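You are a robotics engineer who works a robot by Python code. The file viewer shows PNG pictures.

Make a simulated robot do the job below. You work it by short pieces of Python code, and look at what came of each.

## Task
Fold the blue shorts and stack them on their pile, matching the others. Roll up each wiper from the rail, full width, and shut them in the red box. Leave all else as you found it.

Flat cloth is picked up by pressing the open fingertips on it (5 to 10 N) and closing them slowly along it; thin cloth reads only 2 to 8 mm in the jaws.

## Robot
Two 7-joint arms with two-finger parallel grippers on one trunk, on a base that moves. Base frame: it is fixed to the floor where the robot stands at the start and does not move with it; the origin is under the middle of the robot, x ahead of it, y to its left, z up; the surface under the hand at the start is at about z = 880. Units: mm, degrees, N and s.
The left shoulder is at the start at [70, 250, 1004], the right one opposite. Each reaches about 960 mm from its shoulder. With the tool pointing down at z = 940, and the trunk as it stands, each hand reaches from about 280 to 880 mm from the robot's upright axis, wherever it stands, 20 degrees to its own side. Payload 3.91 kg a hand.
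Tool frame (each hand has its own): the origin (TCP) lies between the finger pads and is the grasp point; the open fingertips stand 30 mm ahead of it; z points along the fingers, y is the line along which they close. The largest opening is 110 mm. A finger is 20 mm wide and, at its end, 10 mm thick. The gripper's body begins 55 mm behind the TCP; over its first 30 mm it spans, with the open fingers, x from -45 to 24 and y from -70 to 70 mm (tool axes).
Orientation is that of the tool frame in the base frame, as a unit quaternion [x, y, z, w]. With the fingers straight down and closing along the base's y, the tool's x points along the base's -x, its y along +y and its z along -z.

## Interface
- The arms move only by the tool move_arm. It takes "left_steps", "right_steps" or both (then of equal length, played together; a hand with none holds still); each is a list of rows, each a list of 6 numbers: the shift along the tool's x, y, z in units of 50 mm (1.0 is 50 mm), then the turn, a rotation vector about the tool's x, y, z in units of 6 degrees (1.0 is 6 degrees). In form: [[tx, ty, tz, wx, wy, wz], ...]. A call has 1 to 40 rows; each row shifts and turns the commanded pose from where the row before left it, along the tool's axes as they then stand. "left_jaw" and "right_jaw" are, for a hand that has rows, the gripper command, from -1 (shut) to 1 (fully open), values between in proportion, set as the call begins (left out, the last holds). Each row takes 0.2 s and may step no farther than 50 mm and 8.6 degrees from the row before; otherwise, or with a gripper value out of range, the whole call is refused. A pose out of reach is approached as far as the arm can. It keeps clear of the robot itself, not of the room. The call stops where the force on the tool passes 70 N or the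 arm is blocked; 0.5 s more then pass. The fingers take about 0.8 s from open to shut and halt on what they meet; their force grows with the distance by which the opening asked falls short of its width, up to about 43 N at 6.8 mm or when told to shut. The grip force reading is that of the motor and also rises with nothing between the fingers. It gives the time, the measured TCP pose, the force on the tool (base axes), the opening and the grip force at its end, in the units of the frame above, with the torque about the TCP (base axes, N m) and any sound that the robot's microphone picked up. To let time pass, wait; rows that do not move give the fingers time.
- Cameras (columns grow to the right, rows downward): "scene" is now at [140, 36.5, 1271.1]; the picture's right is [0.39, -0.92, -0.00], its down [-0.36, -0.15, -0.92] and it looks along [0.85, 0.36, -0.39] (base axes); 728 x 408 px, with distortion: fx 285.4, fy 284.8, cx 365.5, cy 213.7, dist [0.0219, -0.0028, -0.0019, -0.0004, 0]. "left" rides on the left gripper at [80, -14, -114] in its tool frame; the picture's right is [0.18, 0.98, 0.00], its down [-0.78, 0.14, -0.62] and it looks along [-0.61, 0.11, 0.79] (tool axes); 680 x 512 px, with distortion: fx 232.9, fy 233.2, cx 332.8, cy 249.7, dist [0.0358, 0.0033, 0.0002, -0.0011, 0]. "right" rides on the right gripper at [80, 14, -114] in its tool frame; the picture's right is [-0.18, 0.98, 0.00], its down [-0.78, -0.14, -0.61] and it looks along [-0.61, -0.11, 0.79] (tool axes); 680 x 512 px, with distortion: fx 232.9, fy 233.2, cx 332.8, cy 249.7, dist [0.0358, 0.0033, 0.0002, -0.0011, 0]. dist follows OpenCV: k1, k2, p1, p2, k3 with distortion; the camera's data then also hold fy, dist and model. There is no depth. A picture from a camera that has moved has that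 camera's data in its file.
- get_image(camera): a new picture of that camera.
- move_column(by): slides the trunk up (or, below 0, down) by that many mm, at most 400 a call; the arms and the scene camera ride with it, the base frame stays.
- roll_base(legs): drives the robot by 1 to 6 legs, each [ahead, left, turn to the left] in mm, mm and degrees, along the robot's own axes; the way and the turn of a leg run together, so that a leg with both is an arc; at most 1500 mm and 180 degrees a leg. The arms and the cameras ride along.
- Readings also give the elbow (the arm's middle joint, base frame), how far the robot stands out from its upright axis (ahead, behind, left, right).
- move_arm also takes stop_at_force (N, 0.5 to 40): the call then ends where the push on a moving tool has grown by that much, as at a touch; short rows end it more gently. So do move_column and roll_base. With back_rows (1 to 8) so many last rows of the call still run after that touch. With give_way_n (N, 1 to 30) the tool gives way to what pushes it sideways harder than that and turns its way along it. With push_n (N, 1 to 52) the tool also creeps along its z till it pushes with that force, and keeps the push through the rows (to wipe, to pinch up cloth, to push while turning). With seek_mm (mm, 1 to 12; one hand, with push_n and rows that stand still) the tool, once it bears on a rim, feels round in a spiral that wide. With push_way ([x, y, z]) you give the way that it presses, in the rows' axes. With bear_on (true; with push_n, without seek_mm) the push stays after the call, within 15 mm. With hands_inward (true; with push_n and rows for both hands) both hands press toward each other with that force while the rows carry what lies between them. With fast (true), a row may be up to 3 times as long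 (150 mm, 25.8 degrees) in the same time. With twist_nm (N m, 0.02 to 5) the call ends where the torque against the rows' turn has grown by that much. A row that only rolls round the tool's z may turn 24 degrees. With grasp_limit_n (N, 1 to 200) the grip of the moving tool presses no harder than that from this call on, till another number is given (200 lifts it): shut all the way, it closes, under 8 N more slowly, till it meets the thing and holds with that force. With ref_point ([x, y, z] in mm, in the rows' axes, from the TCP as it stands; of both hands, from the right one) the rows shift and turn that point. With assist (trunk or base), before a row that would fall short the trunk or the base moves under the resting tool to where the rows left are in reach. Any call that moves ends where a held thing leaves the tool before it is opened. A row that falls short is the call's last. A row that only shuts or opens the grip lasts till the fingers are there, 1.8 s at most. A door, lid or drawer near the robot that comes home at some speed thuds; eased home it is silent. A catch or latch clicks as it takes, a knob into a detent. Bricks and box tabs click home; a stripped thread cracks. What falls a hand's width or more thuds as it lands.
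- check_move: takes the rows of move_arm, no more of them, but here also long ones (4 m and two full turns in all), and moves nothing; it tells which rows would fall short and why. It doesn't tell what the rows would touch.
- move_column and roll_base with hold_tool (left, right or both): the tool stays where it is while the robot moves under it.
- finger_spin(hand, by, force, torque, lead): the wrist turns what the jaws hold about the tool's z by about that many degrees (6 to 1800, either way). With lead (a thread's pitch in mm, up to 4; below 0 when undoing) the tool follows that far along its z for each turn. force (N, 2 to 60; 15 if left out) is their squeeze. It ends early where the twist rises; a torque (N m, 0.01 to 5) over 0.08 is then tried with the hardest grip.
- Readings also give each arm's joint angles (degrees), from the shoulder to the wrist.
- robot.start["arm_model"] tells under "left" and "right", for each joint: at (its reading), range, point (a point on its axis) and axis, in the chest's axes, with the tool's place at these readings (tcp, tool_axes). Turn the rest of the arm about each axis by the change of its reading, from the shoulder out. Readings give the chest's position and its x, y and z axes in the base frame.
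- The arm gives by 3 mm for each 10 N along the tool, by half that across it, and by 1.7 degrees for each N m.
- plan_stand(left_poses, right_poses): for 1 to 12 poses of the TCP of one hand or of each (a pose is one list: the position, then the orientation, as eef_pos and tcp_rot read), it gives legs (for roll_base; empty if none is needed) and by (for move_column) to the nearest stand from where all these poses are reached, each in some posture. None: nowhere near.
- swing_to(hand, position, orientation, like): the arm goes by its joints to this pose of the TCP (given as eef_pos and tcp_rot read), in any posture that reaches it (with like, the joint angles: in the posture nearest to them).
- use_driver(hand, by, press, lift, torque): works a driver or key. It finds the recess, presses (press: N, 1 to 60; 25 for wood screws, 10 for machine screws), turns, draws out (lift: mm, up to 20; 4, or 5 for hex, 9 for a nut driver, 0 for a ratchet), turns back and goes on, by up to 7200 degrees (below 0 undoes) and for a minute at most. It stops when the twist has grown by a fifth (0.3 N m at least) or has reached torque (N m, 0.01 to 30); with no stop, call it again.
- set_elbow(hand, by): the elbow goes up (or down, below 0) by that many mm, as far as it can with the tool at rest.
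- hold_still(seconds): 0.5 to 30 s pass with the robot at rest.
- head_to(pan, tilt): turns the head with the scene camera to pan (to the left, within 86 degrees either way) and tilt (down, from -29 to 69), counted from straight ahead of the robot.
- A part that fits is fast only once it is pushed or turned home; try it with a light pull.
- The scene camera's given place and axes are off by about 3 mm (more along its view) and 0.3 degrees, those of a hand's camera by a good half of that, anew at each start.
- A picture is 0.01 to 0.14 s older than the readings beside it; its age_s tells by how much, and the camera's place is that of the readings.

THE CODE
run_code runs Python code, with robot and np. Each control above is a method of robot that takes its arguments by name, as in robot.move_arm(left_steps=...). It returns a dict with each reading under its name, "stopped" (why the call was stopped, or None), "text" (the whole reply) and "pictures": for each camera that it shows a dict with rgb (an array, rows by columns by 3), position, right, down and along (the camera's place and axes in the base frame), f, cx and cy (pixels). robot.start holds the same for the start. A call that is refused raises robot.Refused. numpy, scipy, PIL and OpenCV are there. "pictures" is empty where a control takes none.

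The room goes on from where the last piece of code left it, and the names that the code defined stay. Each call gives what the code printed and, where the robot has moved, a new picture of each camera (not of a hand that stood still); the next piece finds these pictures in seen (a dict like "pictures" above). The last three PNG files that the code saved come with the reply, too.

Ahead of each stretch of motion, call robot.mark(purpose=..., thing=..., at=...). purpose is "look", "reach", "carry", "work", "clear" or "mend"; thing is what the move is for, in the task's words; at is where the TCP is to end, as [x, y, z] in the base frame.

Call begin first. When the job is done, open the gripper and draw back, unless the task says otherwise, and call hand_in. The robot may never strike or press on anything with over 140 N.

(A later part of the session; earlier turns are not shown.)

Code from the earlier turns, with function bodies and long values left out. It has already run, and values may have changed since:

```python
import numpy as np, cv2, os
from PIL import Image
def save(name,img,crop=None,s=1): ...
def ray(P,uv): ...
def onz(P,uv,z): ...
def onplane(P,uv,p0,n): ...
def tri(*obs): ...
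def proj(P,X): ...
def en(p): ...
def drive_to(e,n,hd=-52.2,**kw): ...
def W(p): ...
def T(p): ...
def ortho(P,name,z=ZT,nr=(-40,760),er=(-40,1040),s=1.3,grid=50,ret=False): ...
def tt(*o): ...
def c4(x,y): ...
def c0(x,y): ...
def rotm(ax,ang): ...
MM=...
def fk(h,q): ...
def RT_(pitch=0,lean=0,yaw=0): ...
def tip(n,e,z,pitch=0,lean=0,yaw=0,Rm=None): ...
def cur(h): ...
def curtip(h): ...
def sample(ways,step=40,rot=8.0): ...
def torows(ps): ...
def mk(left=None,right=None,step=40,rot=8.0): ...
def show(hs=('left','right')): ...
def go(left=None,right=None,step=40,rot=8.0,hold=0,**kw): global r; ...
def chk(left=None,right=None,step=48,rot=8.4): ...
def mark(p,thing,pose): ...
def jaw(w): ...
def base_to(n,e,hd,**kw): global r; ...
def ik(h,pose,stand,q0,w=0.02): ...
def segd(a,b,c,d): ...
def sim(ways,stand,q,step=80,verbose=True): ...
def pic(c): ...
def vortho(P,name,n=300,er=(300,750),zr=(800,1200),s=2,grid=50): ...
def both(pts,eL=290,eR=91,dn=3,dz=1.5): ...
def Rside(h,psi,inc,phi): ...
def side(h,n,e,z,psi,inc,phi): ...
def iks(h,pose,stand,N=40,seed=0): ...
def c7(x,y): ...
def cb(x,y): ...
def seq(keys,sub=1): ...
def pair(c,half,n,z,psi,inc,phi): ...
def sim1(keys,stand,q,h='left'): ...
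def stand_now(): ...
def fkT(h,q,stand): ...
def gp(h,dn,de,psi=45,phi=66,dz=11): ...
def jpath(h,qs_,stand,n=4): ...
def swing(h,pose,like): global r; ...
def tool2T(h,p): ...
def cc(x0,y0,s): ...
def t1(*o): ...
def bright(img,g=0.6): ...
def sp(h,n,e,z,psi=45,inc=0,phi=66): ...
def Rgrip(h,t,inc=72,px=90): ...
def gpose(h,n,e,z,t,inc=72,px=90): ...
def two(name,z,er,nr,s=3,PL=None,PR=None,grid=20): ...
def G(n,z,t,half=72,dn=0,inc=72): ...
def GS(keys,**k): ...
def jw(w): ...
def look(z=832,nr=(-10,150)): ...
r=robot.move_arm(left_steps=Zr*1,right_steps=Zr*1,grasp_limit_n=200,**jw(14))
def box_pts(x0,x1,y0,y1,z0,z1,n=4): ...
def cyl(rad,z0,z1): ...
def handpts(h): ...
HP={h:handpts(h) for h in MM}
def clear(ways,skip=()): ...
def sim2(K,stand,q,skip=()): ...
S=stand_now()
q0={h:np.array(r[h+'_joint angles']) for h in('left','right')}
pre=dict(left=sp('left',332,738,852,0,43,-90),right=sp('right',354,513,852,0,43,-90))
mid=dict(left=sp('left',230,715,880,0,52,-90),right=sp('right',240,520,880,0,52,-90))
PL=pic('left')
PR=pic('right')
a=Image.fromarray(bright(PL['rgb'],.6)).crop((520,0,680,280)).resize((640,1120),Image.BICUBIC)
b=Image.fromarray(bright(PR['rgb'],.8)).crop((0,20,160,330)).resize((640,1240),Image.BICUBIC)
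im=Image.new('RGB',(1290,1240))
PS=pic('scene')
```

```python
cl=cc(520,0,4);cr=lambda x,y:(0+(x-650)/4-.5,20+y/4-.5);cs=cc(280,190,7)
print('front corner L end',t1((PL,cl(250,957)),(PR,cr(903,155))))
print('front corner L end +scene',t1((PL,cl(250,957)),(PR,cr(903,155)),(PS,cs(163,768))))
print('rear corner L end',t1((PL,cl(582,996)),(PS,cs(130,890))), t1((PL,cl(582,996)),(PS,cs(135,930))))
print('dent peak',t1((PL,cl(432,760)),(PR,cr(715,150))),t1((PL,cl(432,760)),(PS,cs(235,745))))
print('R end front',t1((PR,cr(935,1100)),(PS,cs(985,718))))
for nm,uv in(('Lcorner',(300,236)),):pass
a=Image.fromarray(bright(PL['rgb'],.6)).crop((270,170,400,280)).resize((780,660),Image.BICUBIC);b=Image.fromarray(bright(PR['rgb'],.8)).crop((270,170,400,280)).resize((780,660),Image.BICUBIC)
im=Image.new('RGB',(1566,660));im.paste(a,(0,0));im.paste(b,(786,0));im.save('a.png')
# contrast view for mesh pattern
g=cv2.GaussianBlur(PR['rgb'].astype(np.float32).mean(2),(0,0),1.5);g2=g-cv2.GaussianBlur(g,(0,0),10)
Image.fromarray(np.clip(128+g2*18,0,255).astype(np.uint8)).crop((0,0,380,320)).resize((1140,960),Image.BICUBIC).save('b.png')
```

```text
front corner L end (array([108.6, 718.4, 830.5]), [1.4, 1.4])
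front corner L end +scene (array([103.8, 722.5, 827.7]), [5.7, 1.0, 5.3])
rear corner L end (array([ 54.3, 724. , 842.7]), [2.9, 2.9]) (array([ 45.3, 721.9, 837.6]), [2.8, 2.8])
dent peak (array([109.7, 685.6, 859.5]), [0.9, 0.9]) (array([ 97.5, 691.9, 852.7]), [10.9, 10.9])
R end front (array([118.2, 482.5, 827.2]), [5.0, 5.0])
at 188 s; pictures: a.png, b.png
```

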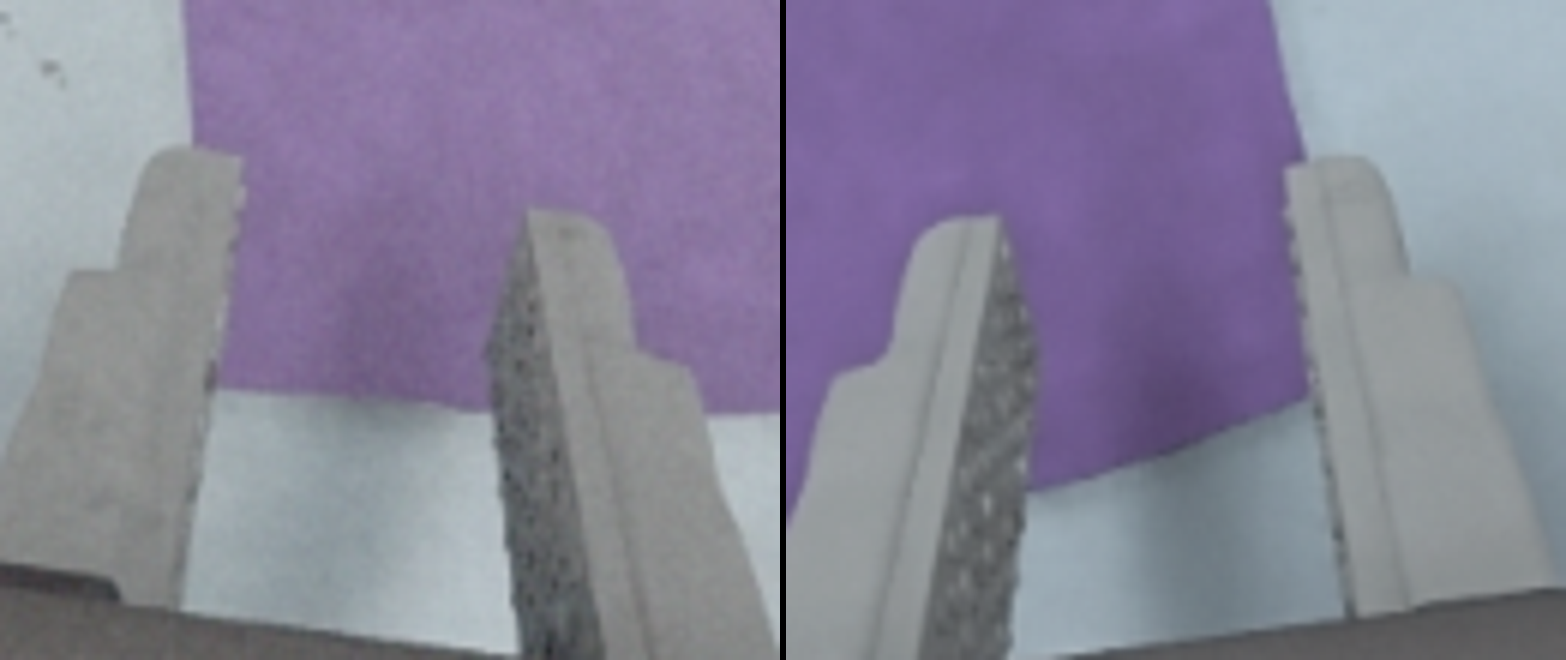

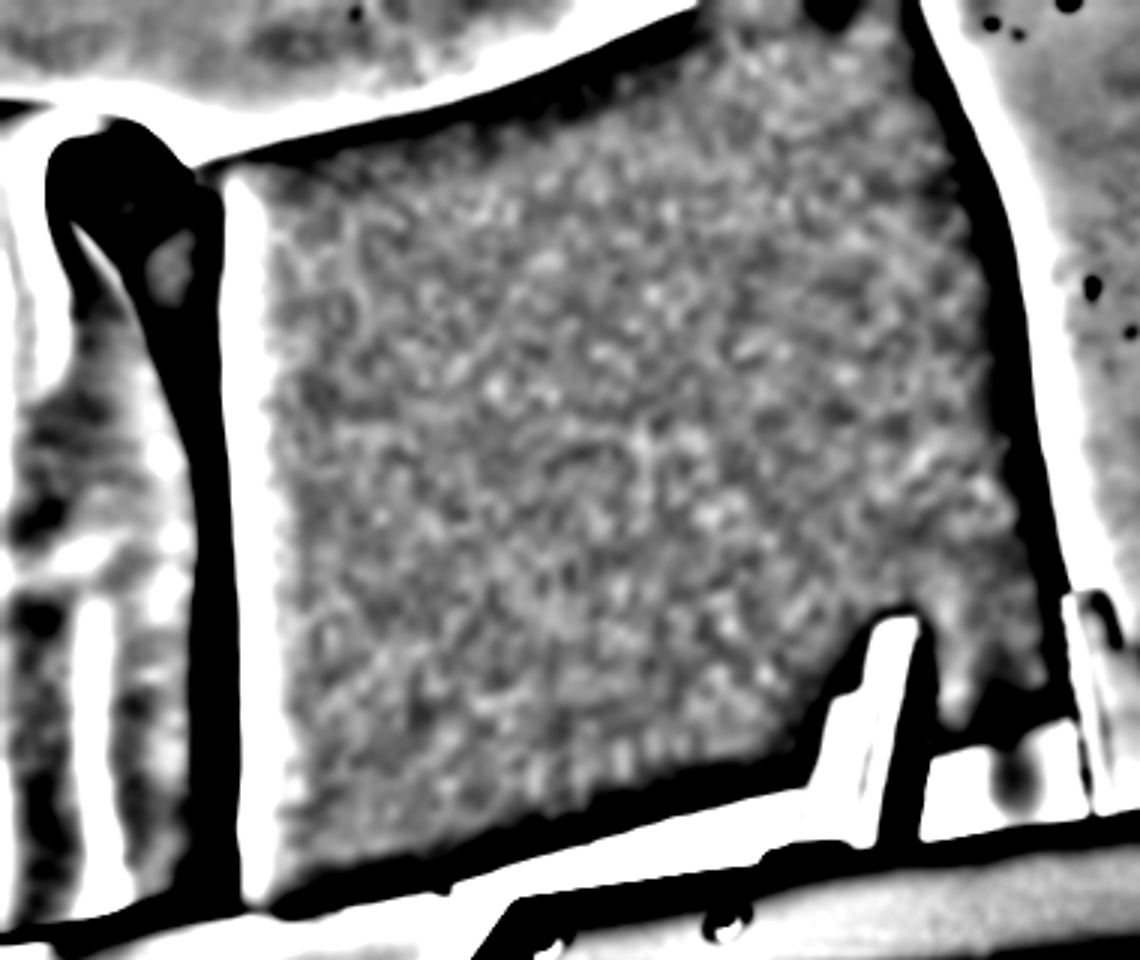

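```python
gl=sp('left',331,729,828.5,0,43,-90);gr=sp('right',353,520,828.5,0,43,-90)
mark('mend','purple wiper',gl)
go(left=[gl],right=[gr],step=14,stop_at_force=6,**jw(36));show()
Z8=[[0.]*6]*8
s43,c43=np.sin(np.radians(43)),np.cos(np.radians(43))
print(cur('left')[1].T@np.array([0,0,-1.]),cur('right')[1].T@np.array([0,0,-1.]))
r=robot.move_arm(left_steps=Z8,right_steps=Z8,push_n=6,push_way=[-c43,0,s43]);show()
```

```text
left tip [330.5 729.  829.4] z [  0. -73. -68.] y [-100.    0.   -0.] F [0.  0.2 1.6] w 36.5 g 0.2 elb [  15. 1075. 1060.] q [ 81  38 -94  70 -48  57 -75]
right tip [353.1 519.5 830.4] z [  0.  73. -68.] y [100.   0.   0.] F [ 0.  -0.3  3.7] w 35.4 g 0.1 elb [  38.  170. 1055.] q [ 81  29 -94  63 -48  58 -74]
base [-386.1  598.3 1113.8] -0.6 t 189.3
  > left joints allow a turn about the tool's z of: [100.0, -280.0]
  > right joints allow a turn about the tool's z of: [270.0, -100.0]
[-0.7  0.   0.7] [-0.7 -0.   0.7]
left tip [330.6 729.2 829.2] z [  0. -73. -68.] y [-100.   -0.   -0.] F [0.1 0.  6.4] w 36.5 g 0.0 elb [  14. 1075. 1059.] q [ 81  38 -94  70 -47  57 -75]
right tip [352.8 519.5 830.4] z [  0.  73. -68.] y [100.   0.   0.] F [ 1.2 -0.3  5.2] w 35.4 g 0.1 elb [  38.  170. 1055.] q [ 81  29 -94  63 -48  58 -74]
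base [-386.1  598.3 1113.6] -0.6 t 191.2
  > left_mean force: [0.03, -0.28, 5.43]
  > right_mean force: [0.41, -0.97, 5.72]
  > left joints allow a turn about the tool's z of: [100.0, -280.0]
  > right joints allow a turn about the tool's z of: [270.0, -100.0]
at 191 s; pictures: scene, right, left
```

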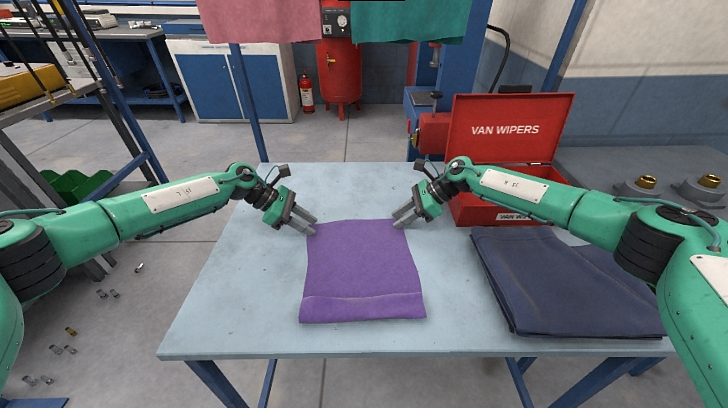

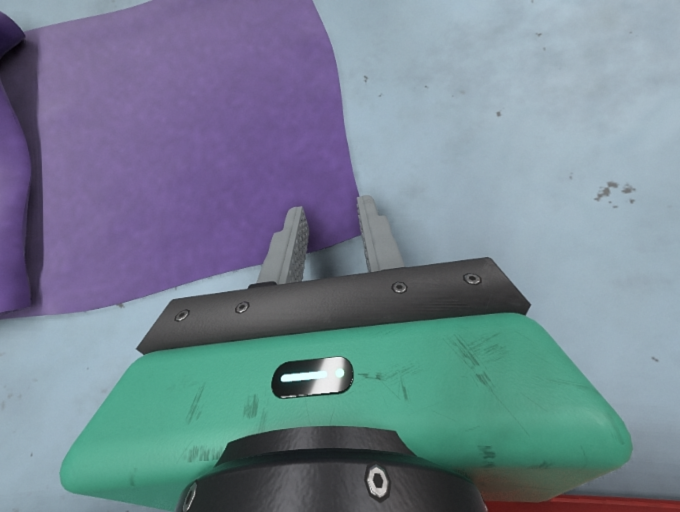

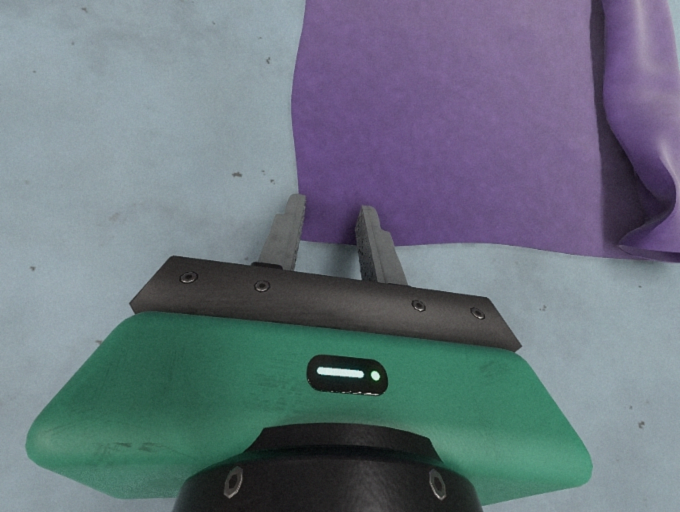

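```python
r=robot.move_arm(left_steps=Z8[:7],right_steps=Z8[:7],push_n=6,push_way=[-c43,0,s43],left_jaw=-1,right_jaw=-1,grasp_limit_n=40);show()
def fing(name='a.png',box=(250,130,420,290),s=4.5):
    a=Image.fromarray(bright(pic('left')['rgb'],.6)).crop(box);b=Image.fromarray(bright(pic('right')['rgb'],.8)).crop(box)
    sz=(int(a.width*s),int(a.height*s));im=Image.new('RGB',(2*sz[0]+6,sz[1]));im.paste(a.resize(sz,Image.BICUBIC),(0,0));im.paste(b.resize(sz,Image.BICUBIC),(sz[0]+6,0));im.save(name)
fing();save('b.png',bright(pic('scene')['rgb']),(280,180,450,340),6)
```

```text
left tip [330.2 728.3 829.2] z [ -0. -73. -68.] y [-100.    0.   -0.] F [ 0.  -0.1  5.7] w 2.7 g 6.9 elb [  15. 1074. 1059.] q [ 81  38 -94  70 -47  57 -75]
right tip [352.8 520.3 830.6] z [  0.  74. -68.] y [100.   0.   1.] F [-0.   0.3  6. ] w 3.5 g 5.2 elb [  37.  170. 1054.] q [ 80  29 -93  63 -48  57 -74]
base [-386.1  598.3 1113.6] -0.6 t 197.6
  > left_mean force: [-0.17, -0.12, 5.68]
  > right_mean force: [0.09, 0.18, 6.02]
  > left joints allow a turn about the tool's z of: [100.0, -280.0]
  > right joints allow a turn about the tool's z of: [270.0, -100.0]
at 198 s; pictures: scene, right, left, a.png, b.png
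```

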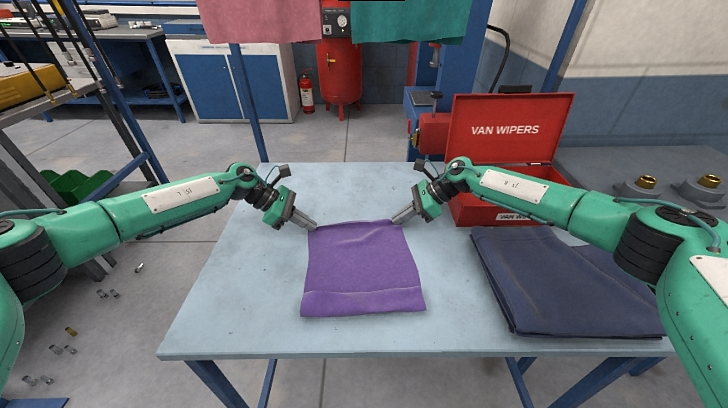

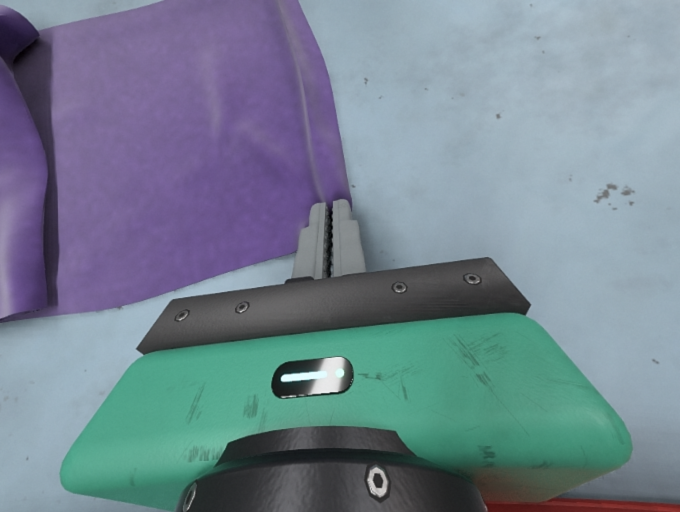

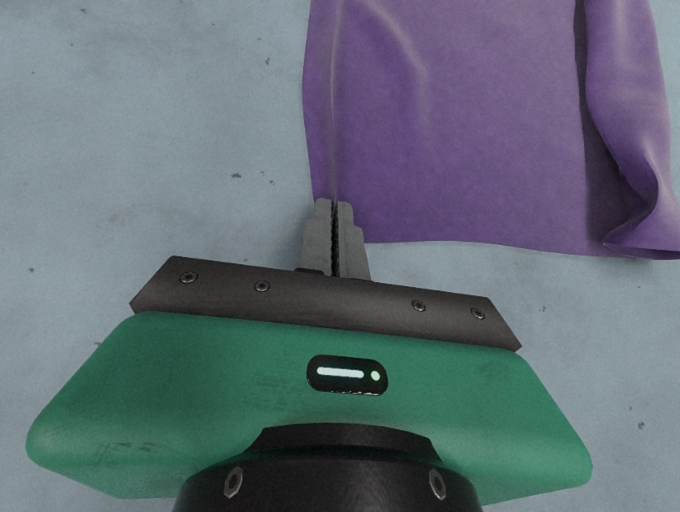

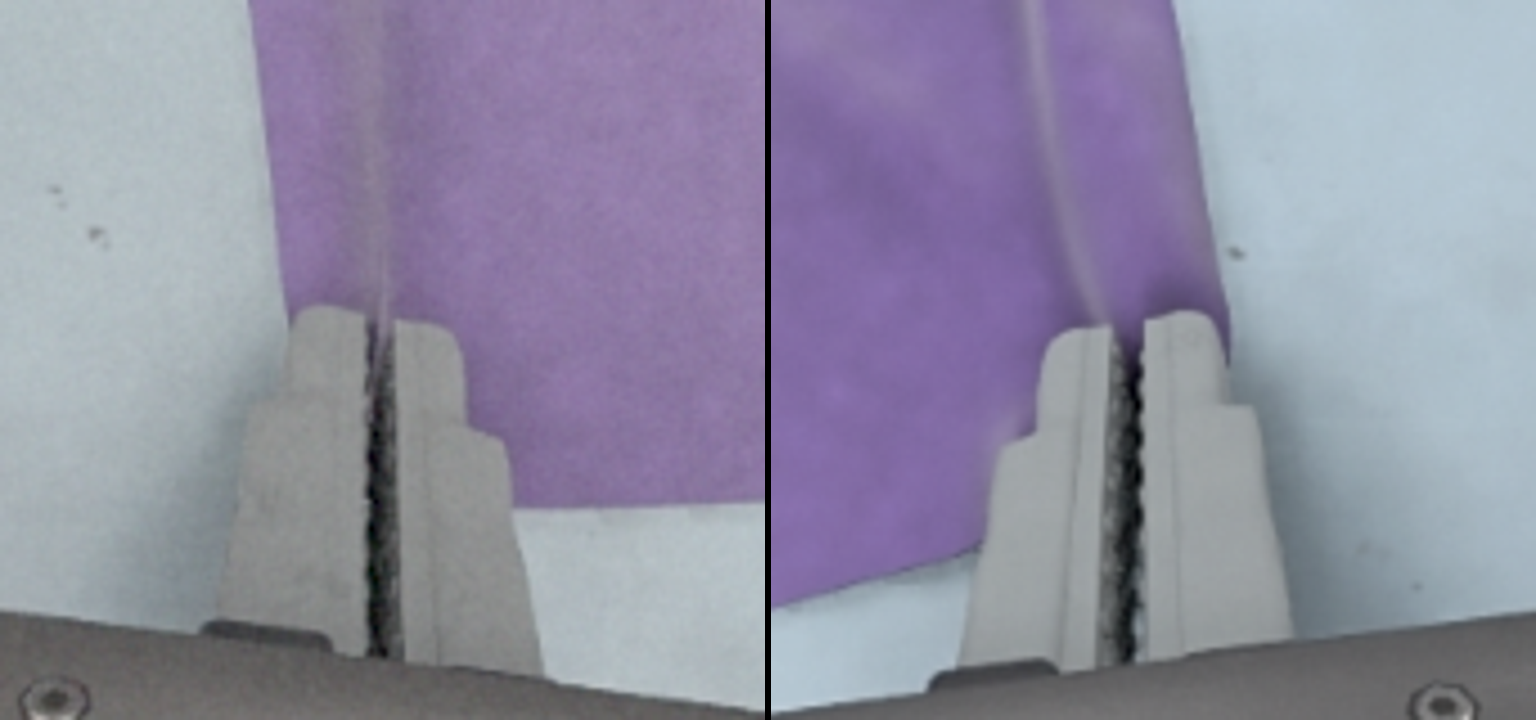

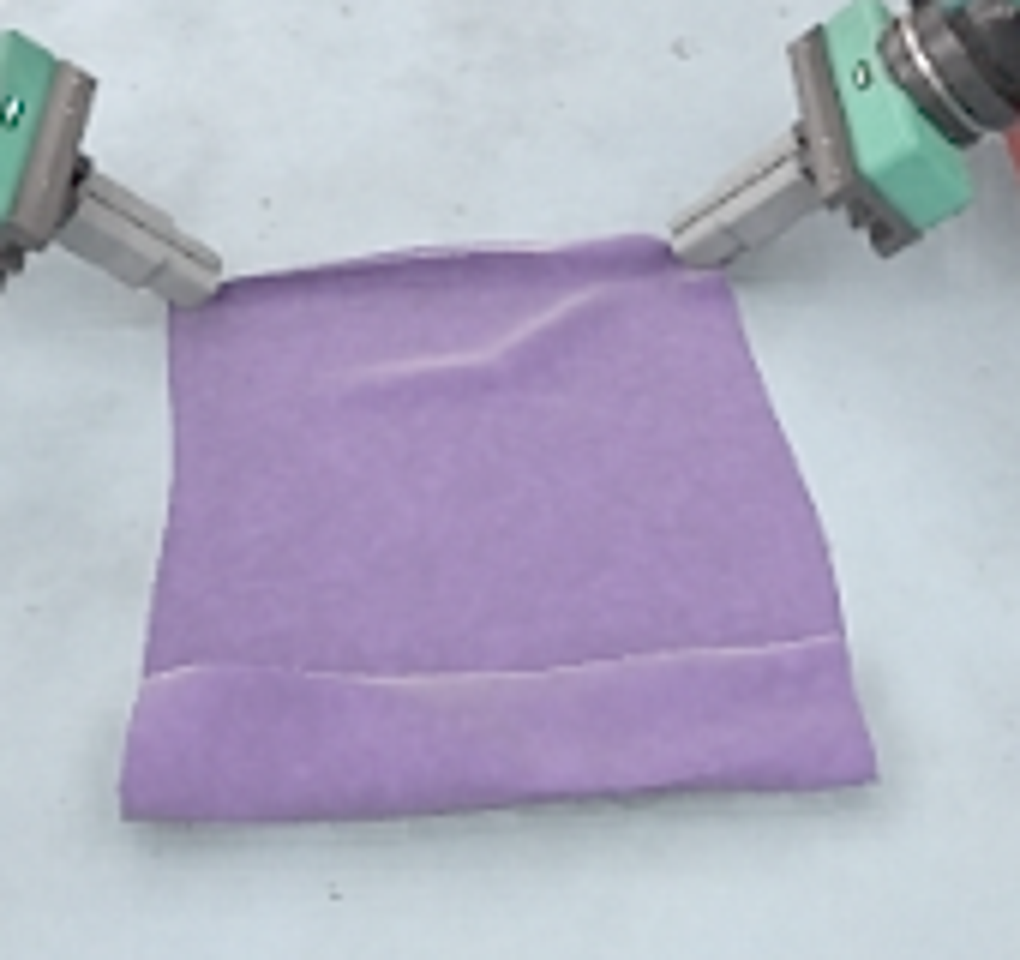

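```python
c=655
q0={h:np.array(r[h+'_joint angles']) for h in('left','right')}
K1=[(624,104,341,830,0,43,-90),(630,104,328,900,0,36,-90),(645,103,310,1040,0,16,-100),(655,103,310,1160,0,9,-165),(655,103,335,1225,0,8,-235)]
K2=[K1[-1],(655,103,375,1205,0,8,-265),(655,103,392,1178,0,8,-280),(655,103,345,1150,0,8,-297),(655,103,200,1005,0,10,-330),(655,103,90,895,0,20,-355),(655,103,45,846,0,33,-365)]
q=sim2(K1,S,q0);q=sim2(K2,S,q)
chk(**seq(K1[1:]))
```

```text
(328, 900, 0, 36, -90) err 0.0 clear 1000000000 ('left', array([ 82,  41, -90,  72, -42,  60, -75]), array([   6., 1090., 1072.]))
    (310, 1040, 0, 16, -100) err 0.0 clear 1000000000 ('left', array([ 83,  47, -80,  76, -25,  63, -68]), array([ -21., 1124., 1083.]))
    (310, 1160, 0, 9, -165) err 0.0 clear 1000000000 ('left', array([ 97,  48, -90,  74, -10,  64,  -3]), array([ -25., 1127., 1152.]))
    (335, 1225, 0, 8, -235) err 0.0 clear 1000000000 ('left', array([ 110,   42, -105,   64,    3,   69,   64]), array([ -13., 1097., 1216.]))
{'green': (34, 'right', 28, 39), 'pink': (34, 'left', 27, 39), 'table': (36, 'right', 0, 39), 'pile': (52, 'right', 0, 39), 'box': (27, 'right', 0, 39), 'hands': 258}
    (375, 1205, 0, 8, -265) err 0.0 clear 1000000000 ('left', array([ 108,   35, -110,   53,    9,   74,   89]), array([  15., 1059., 1216.]))
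    (392, 1178, 0, 8, -280) err 0.0 clear 1000000000 ('left', array([ 106,   32, -112,   48,   11,   77,  101]), array([  28., 1043., 1205.]))
    (345, 1150, 0, 8, -297) err 0.0 clear 1000000000 ('left', array([ 109,   40, -117,   65,   13,   69,  114]), array([  -6., 1090., 1212.]))
    (200, 1005, 0, 10, -330) err 0.0 clear 1000000000 ('left', array([ 111,   56, -130,   99,   15,   51,  128]), array([ -81., 1169., 1187.]))
    (90, 895, 0, 20, -355) err 0.0 clear 1000000000 ('left', array([ 114,   60, -146,  116,   11,   37,  142]), array([-111., 1188., 1187.]))
    (45, 846, 0, 33, -365) err 0.0 clear 1000000000 ('left', array([ 114,   62, -147,  124,  -14,   24,  172]), array([-120., 1194., 1182.]))
{'green': (-6, 'right', 6, 42), 'pink': (-6, 'left', 6, 42), 'table': (11, 'left', 41, 42), 'pile': (32, 'right', 39, 42), 'hands': 296}
every row is in reach
at 198 s; pictures: scene
```

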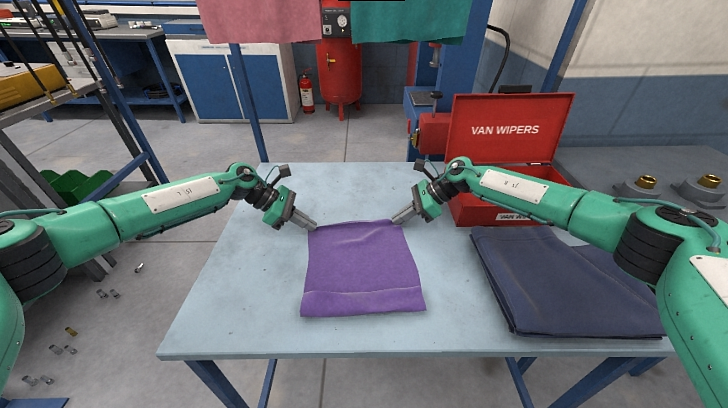

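```python
w=seq(K1[1:]);mark('mend','purple wiper',w['left'][-1])
go(**{h:v[:3] for h,v in w.items()},step=32,grasp_limit_n=200);show()
fing(box=(200,0,460,290),s=3);save('b.png',bright(pic('scene')['rgb']),(230,40,560,340),3)
```

```text
left tip [ 311.4  751.9 1096.6] z [  0. -98. -22.] y [-73. -15.  66.] F [ 0.1 -0.3 -0.3] w 2.4 g 6.6 elb [ -26. 1129. 1118.] q [ 90  48 -85  77 -18  62 -35]
right tip [ 311.8  549.2 1097.1] z [  0.  97. -22.] y [ 73. -15. -66.] F [ 0.   0.  -0.2] w 1.9 g 42.7 elb [  10.  115. 1117.] q [ 90  38 -84  78 -22  53 -31]
base [-386.1  598.3 1117. ] -0.6 t 200.9
  > left joints allow a turn about the tool's z of: [150.0, -240.0]
  > right joints allow a turn about the tool's z of: [240.0, -160.0]
at 201 s; pictures: scene, right, left, a.png, b.png
```

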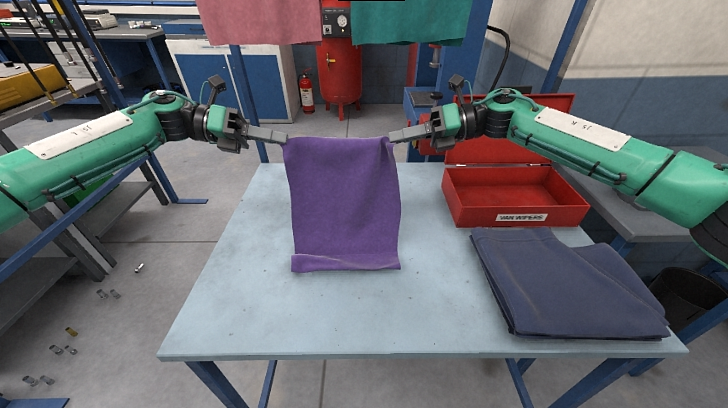

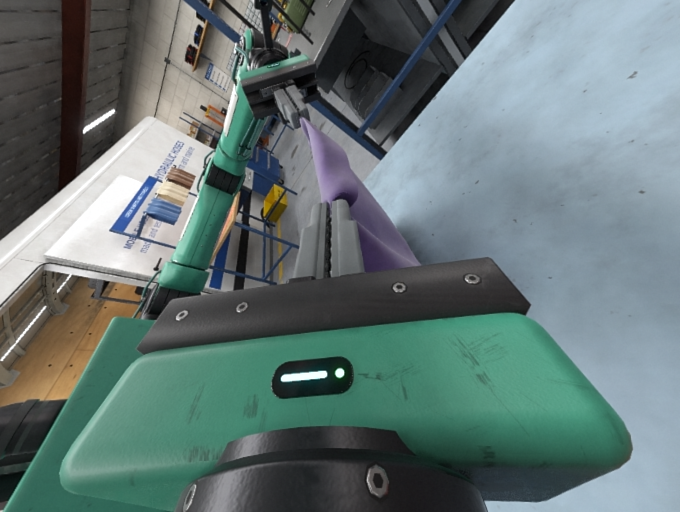

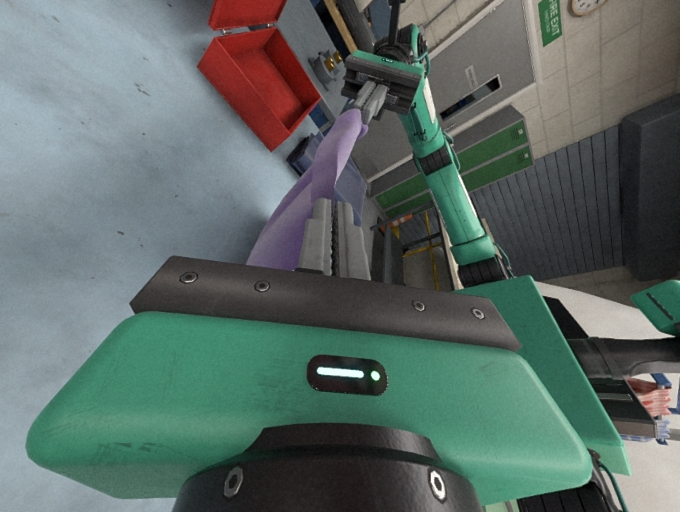

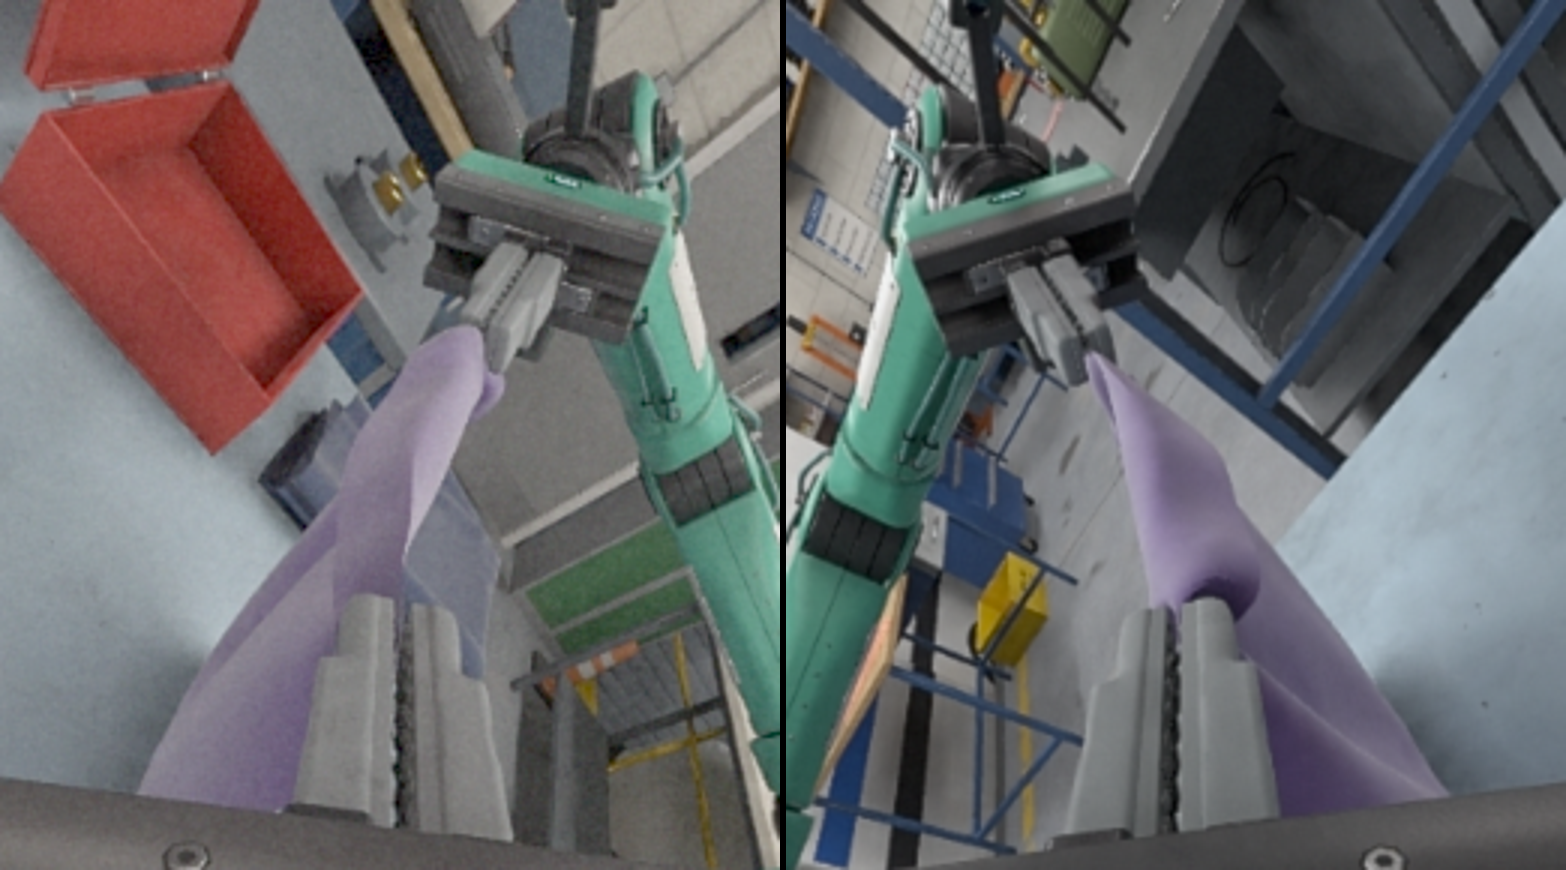

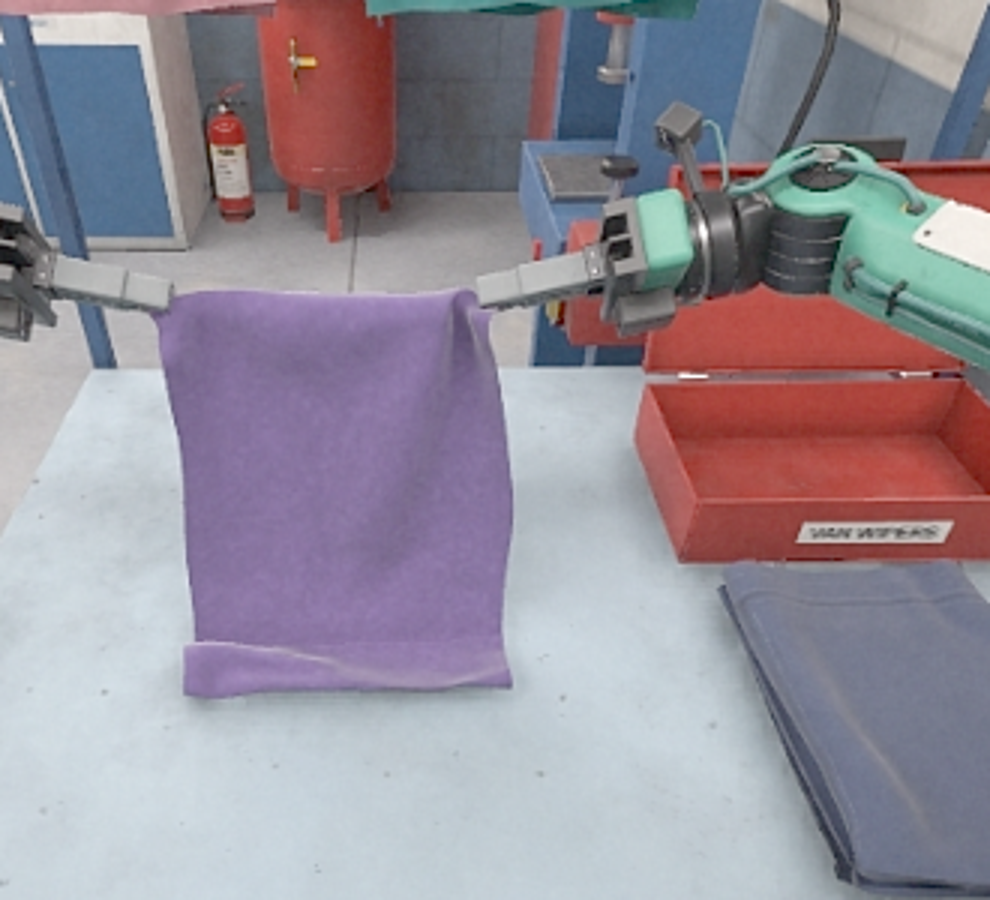

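```python
PS=pic('scene');PL=pic('left');PR=pic('right')
vortho(PS,'v.png',n=311,er=(480,820),zr=(980,1140),s=4.5,grid=20)
a=Image.fromarray(bright(PL['rgb'],.6)).crop((320,70,400,170)).resize((720,900),Image.BICUBIC);b=Image.fromarray(bright(PR['rgb'],.7)).crop((265,80,345,180)).resize((720,900),Image.BICUBIC)
im=Image.new('RGB',(1446,900));im.paste(a,(0,0));im.paste(b,(726,0));im.save('a.png')
```

```text
at 201 s; pictures: v.png, a.png
```

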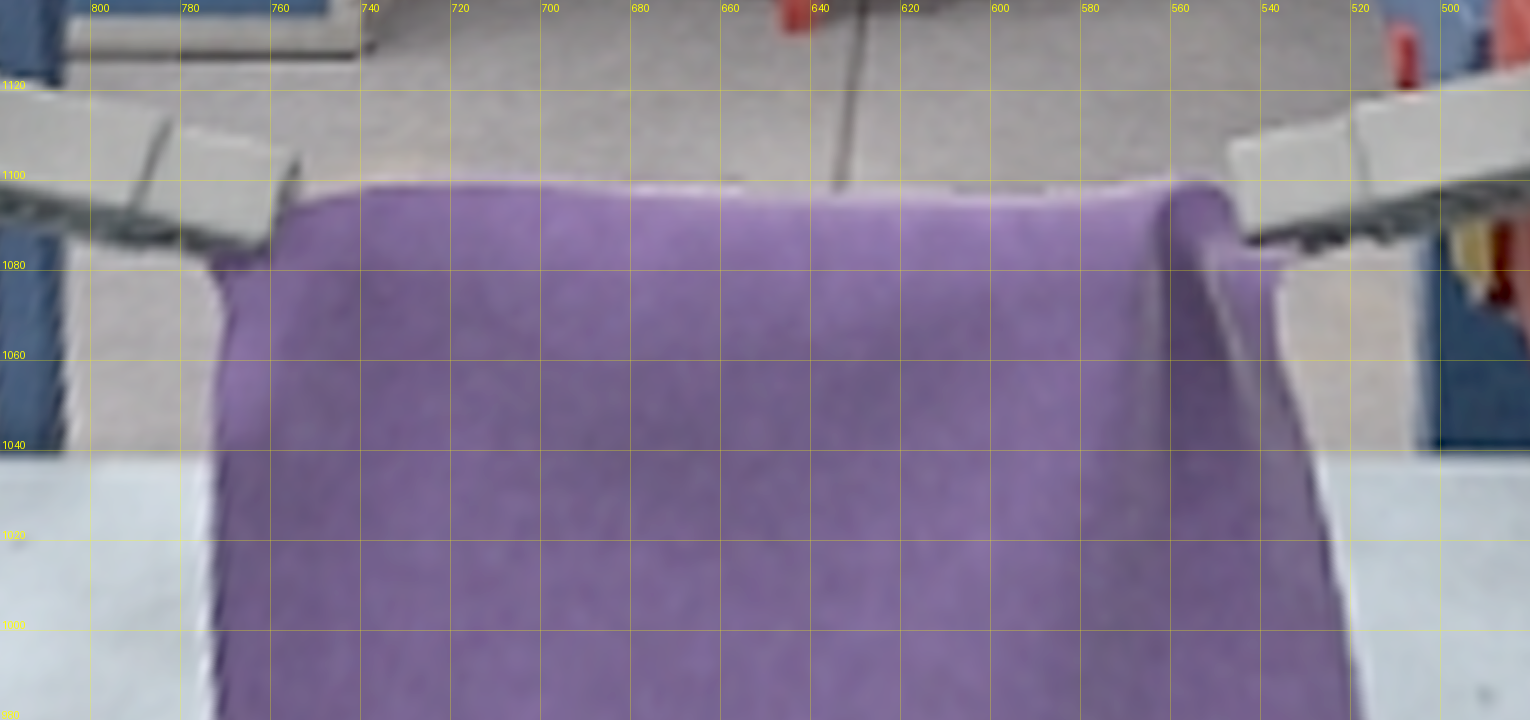

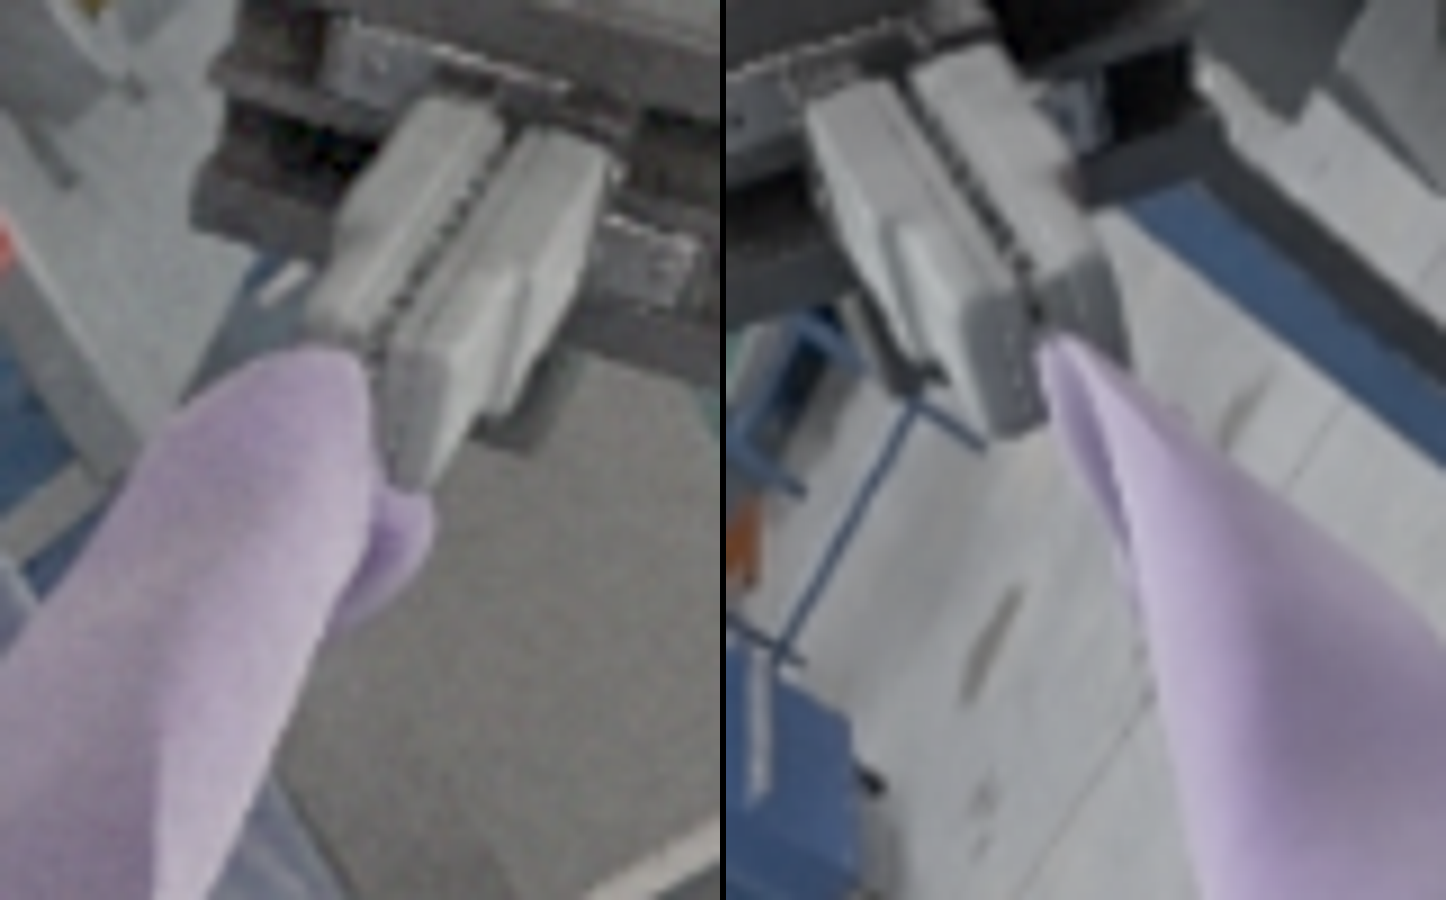

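```python
K1b=[(650,101.5,311,1097,0,12.5,-132),(647,110,312,1135,0,4,-140),(652,111,320,1190,0,-2,-180),(655,111,335,1228,0,-2,-225)]
w=seq(K1b);w={h:v[1:] for h,v in w.items()};clear({h:[cur(h)]+v for h,v in w.items()})
mark('work','purple wiper',w['left'][-1])
go(**w,step=28,rot=7,left_jaw=-1,right_jaw=-1);show()
PS=pic('scene');PL=pic('left');PR=pic('right')
vortho(PS,'v.png',n=335,er=(450,850),zr=(800,1270),s=2.6,grid=50)
fing(box=(220,30,440,290),s=3.5)
```

```text
{'green': (38, 'right', 7, 19), 'pink': (38, 'left', 7, 19), 'hands': 339}
left tip [ 334.9  764.6 1228.2] z [  -0. -100.    3.] y [71.  2. 71.] F [ 0.5 -3.6  0.5] w 2.4 g 6.9 elb [ -16. 1111. 1183.] q [104  44 -97  67   7  67  51]
right tip [ 334.9  545.  1227.8] z [ -1. 100.   4.] y [-71.   2. -71.] F [-0.2  3.  -0.2] w 1.9 g 42.4 elb [  14.  135. 1190.] q [103  35 -97  70   9  56  49]
base [-386.1  598.3 1114.1] -0.6 t 204.6
  > left joints allow a turn about the tool's z of: [250.0, -140.0]
  > right joints allow a turn about the tool's z of: [140.0, -250.0]
at 206 s; pictures: scene, right, left, v.png, a.png
```

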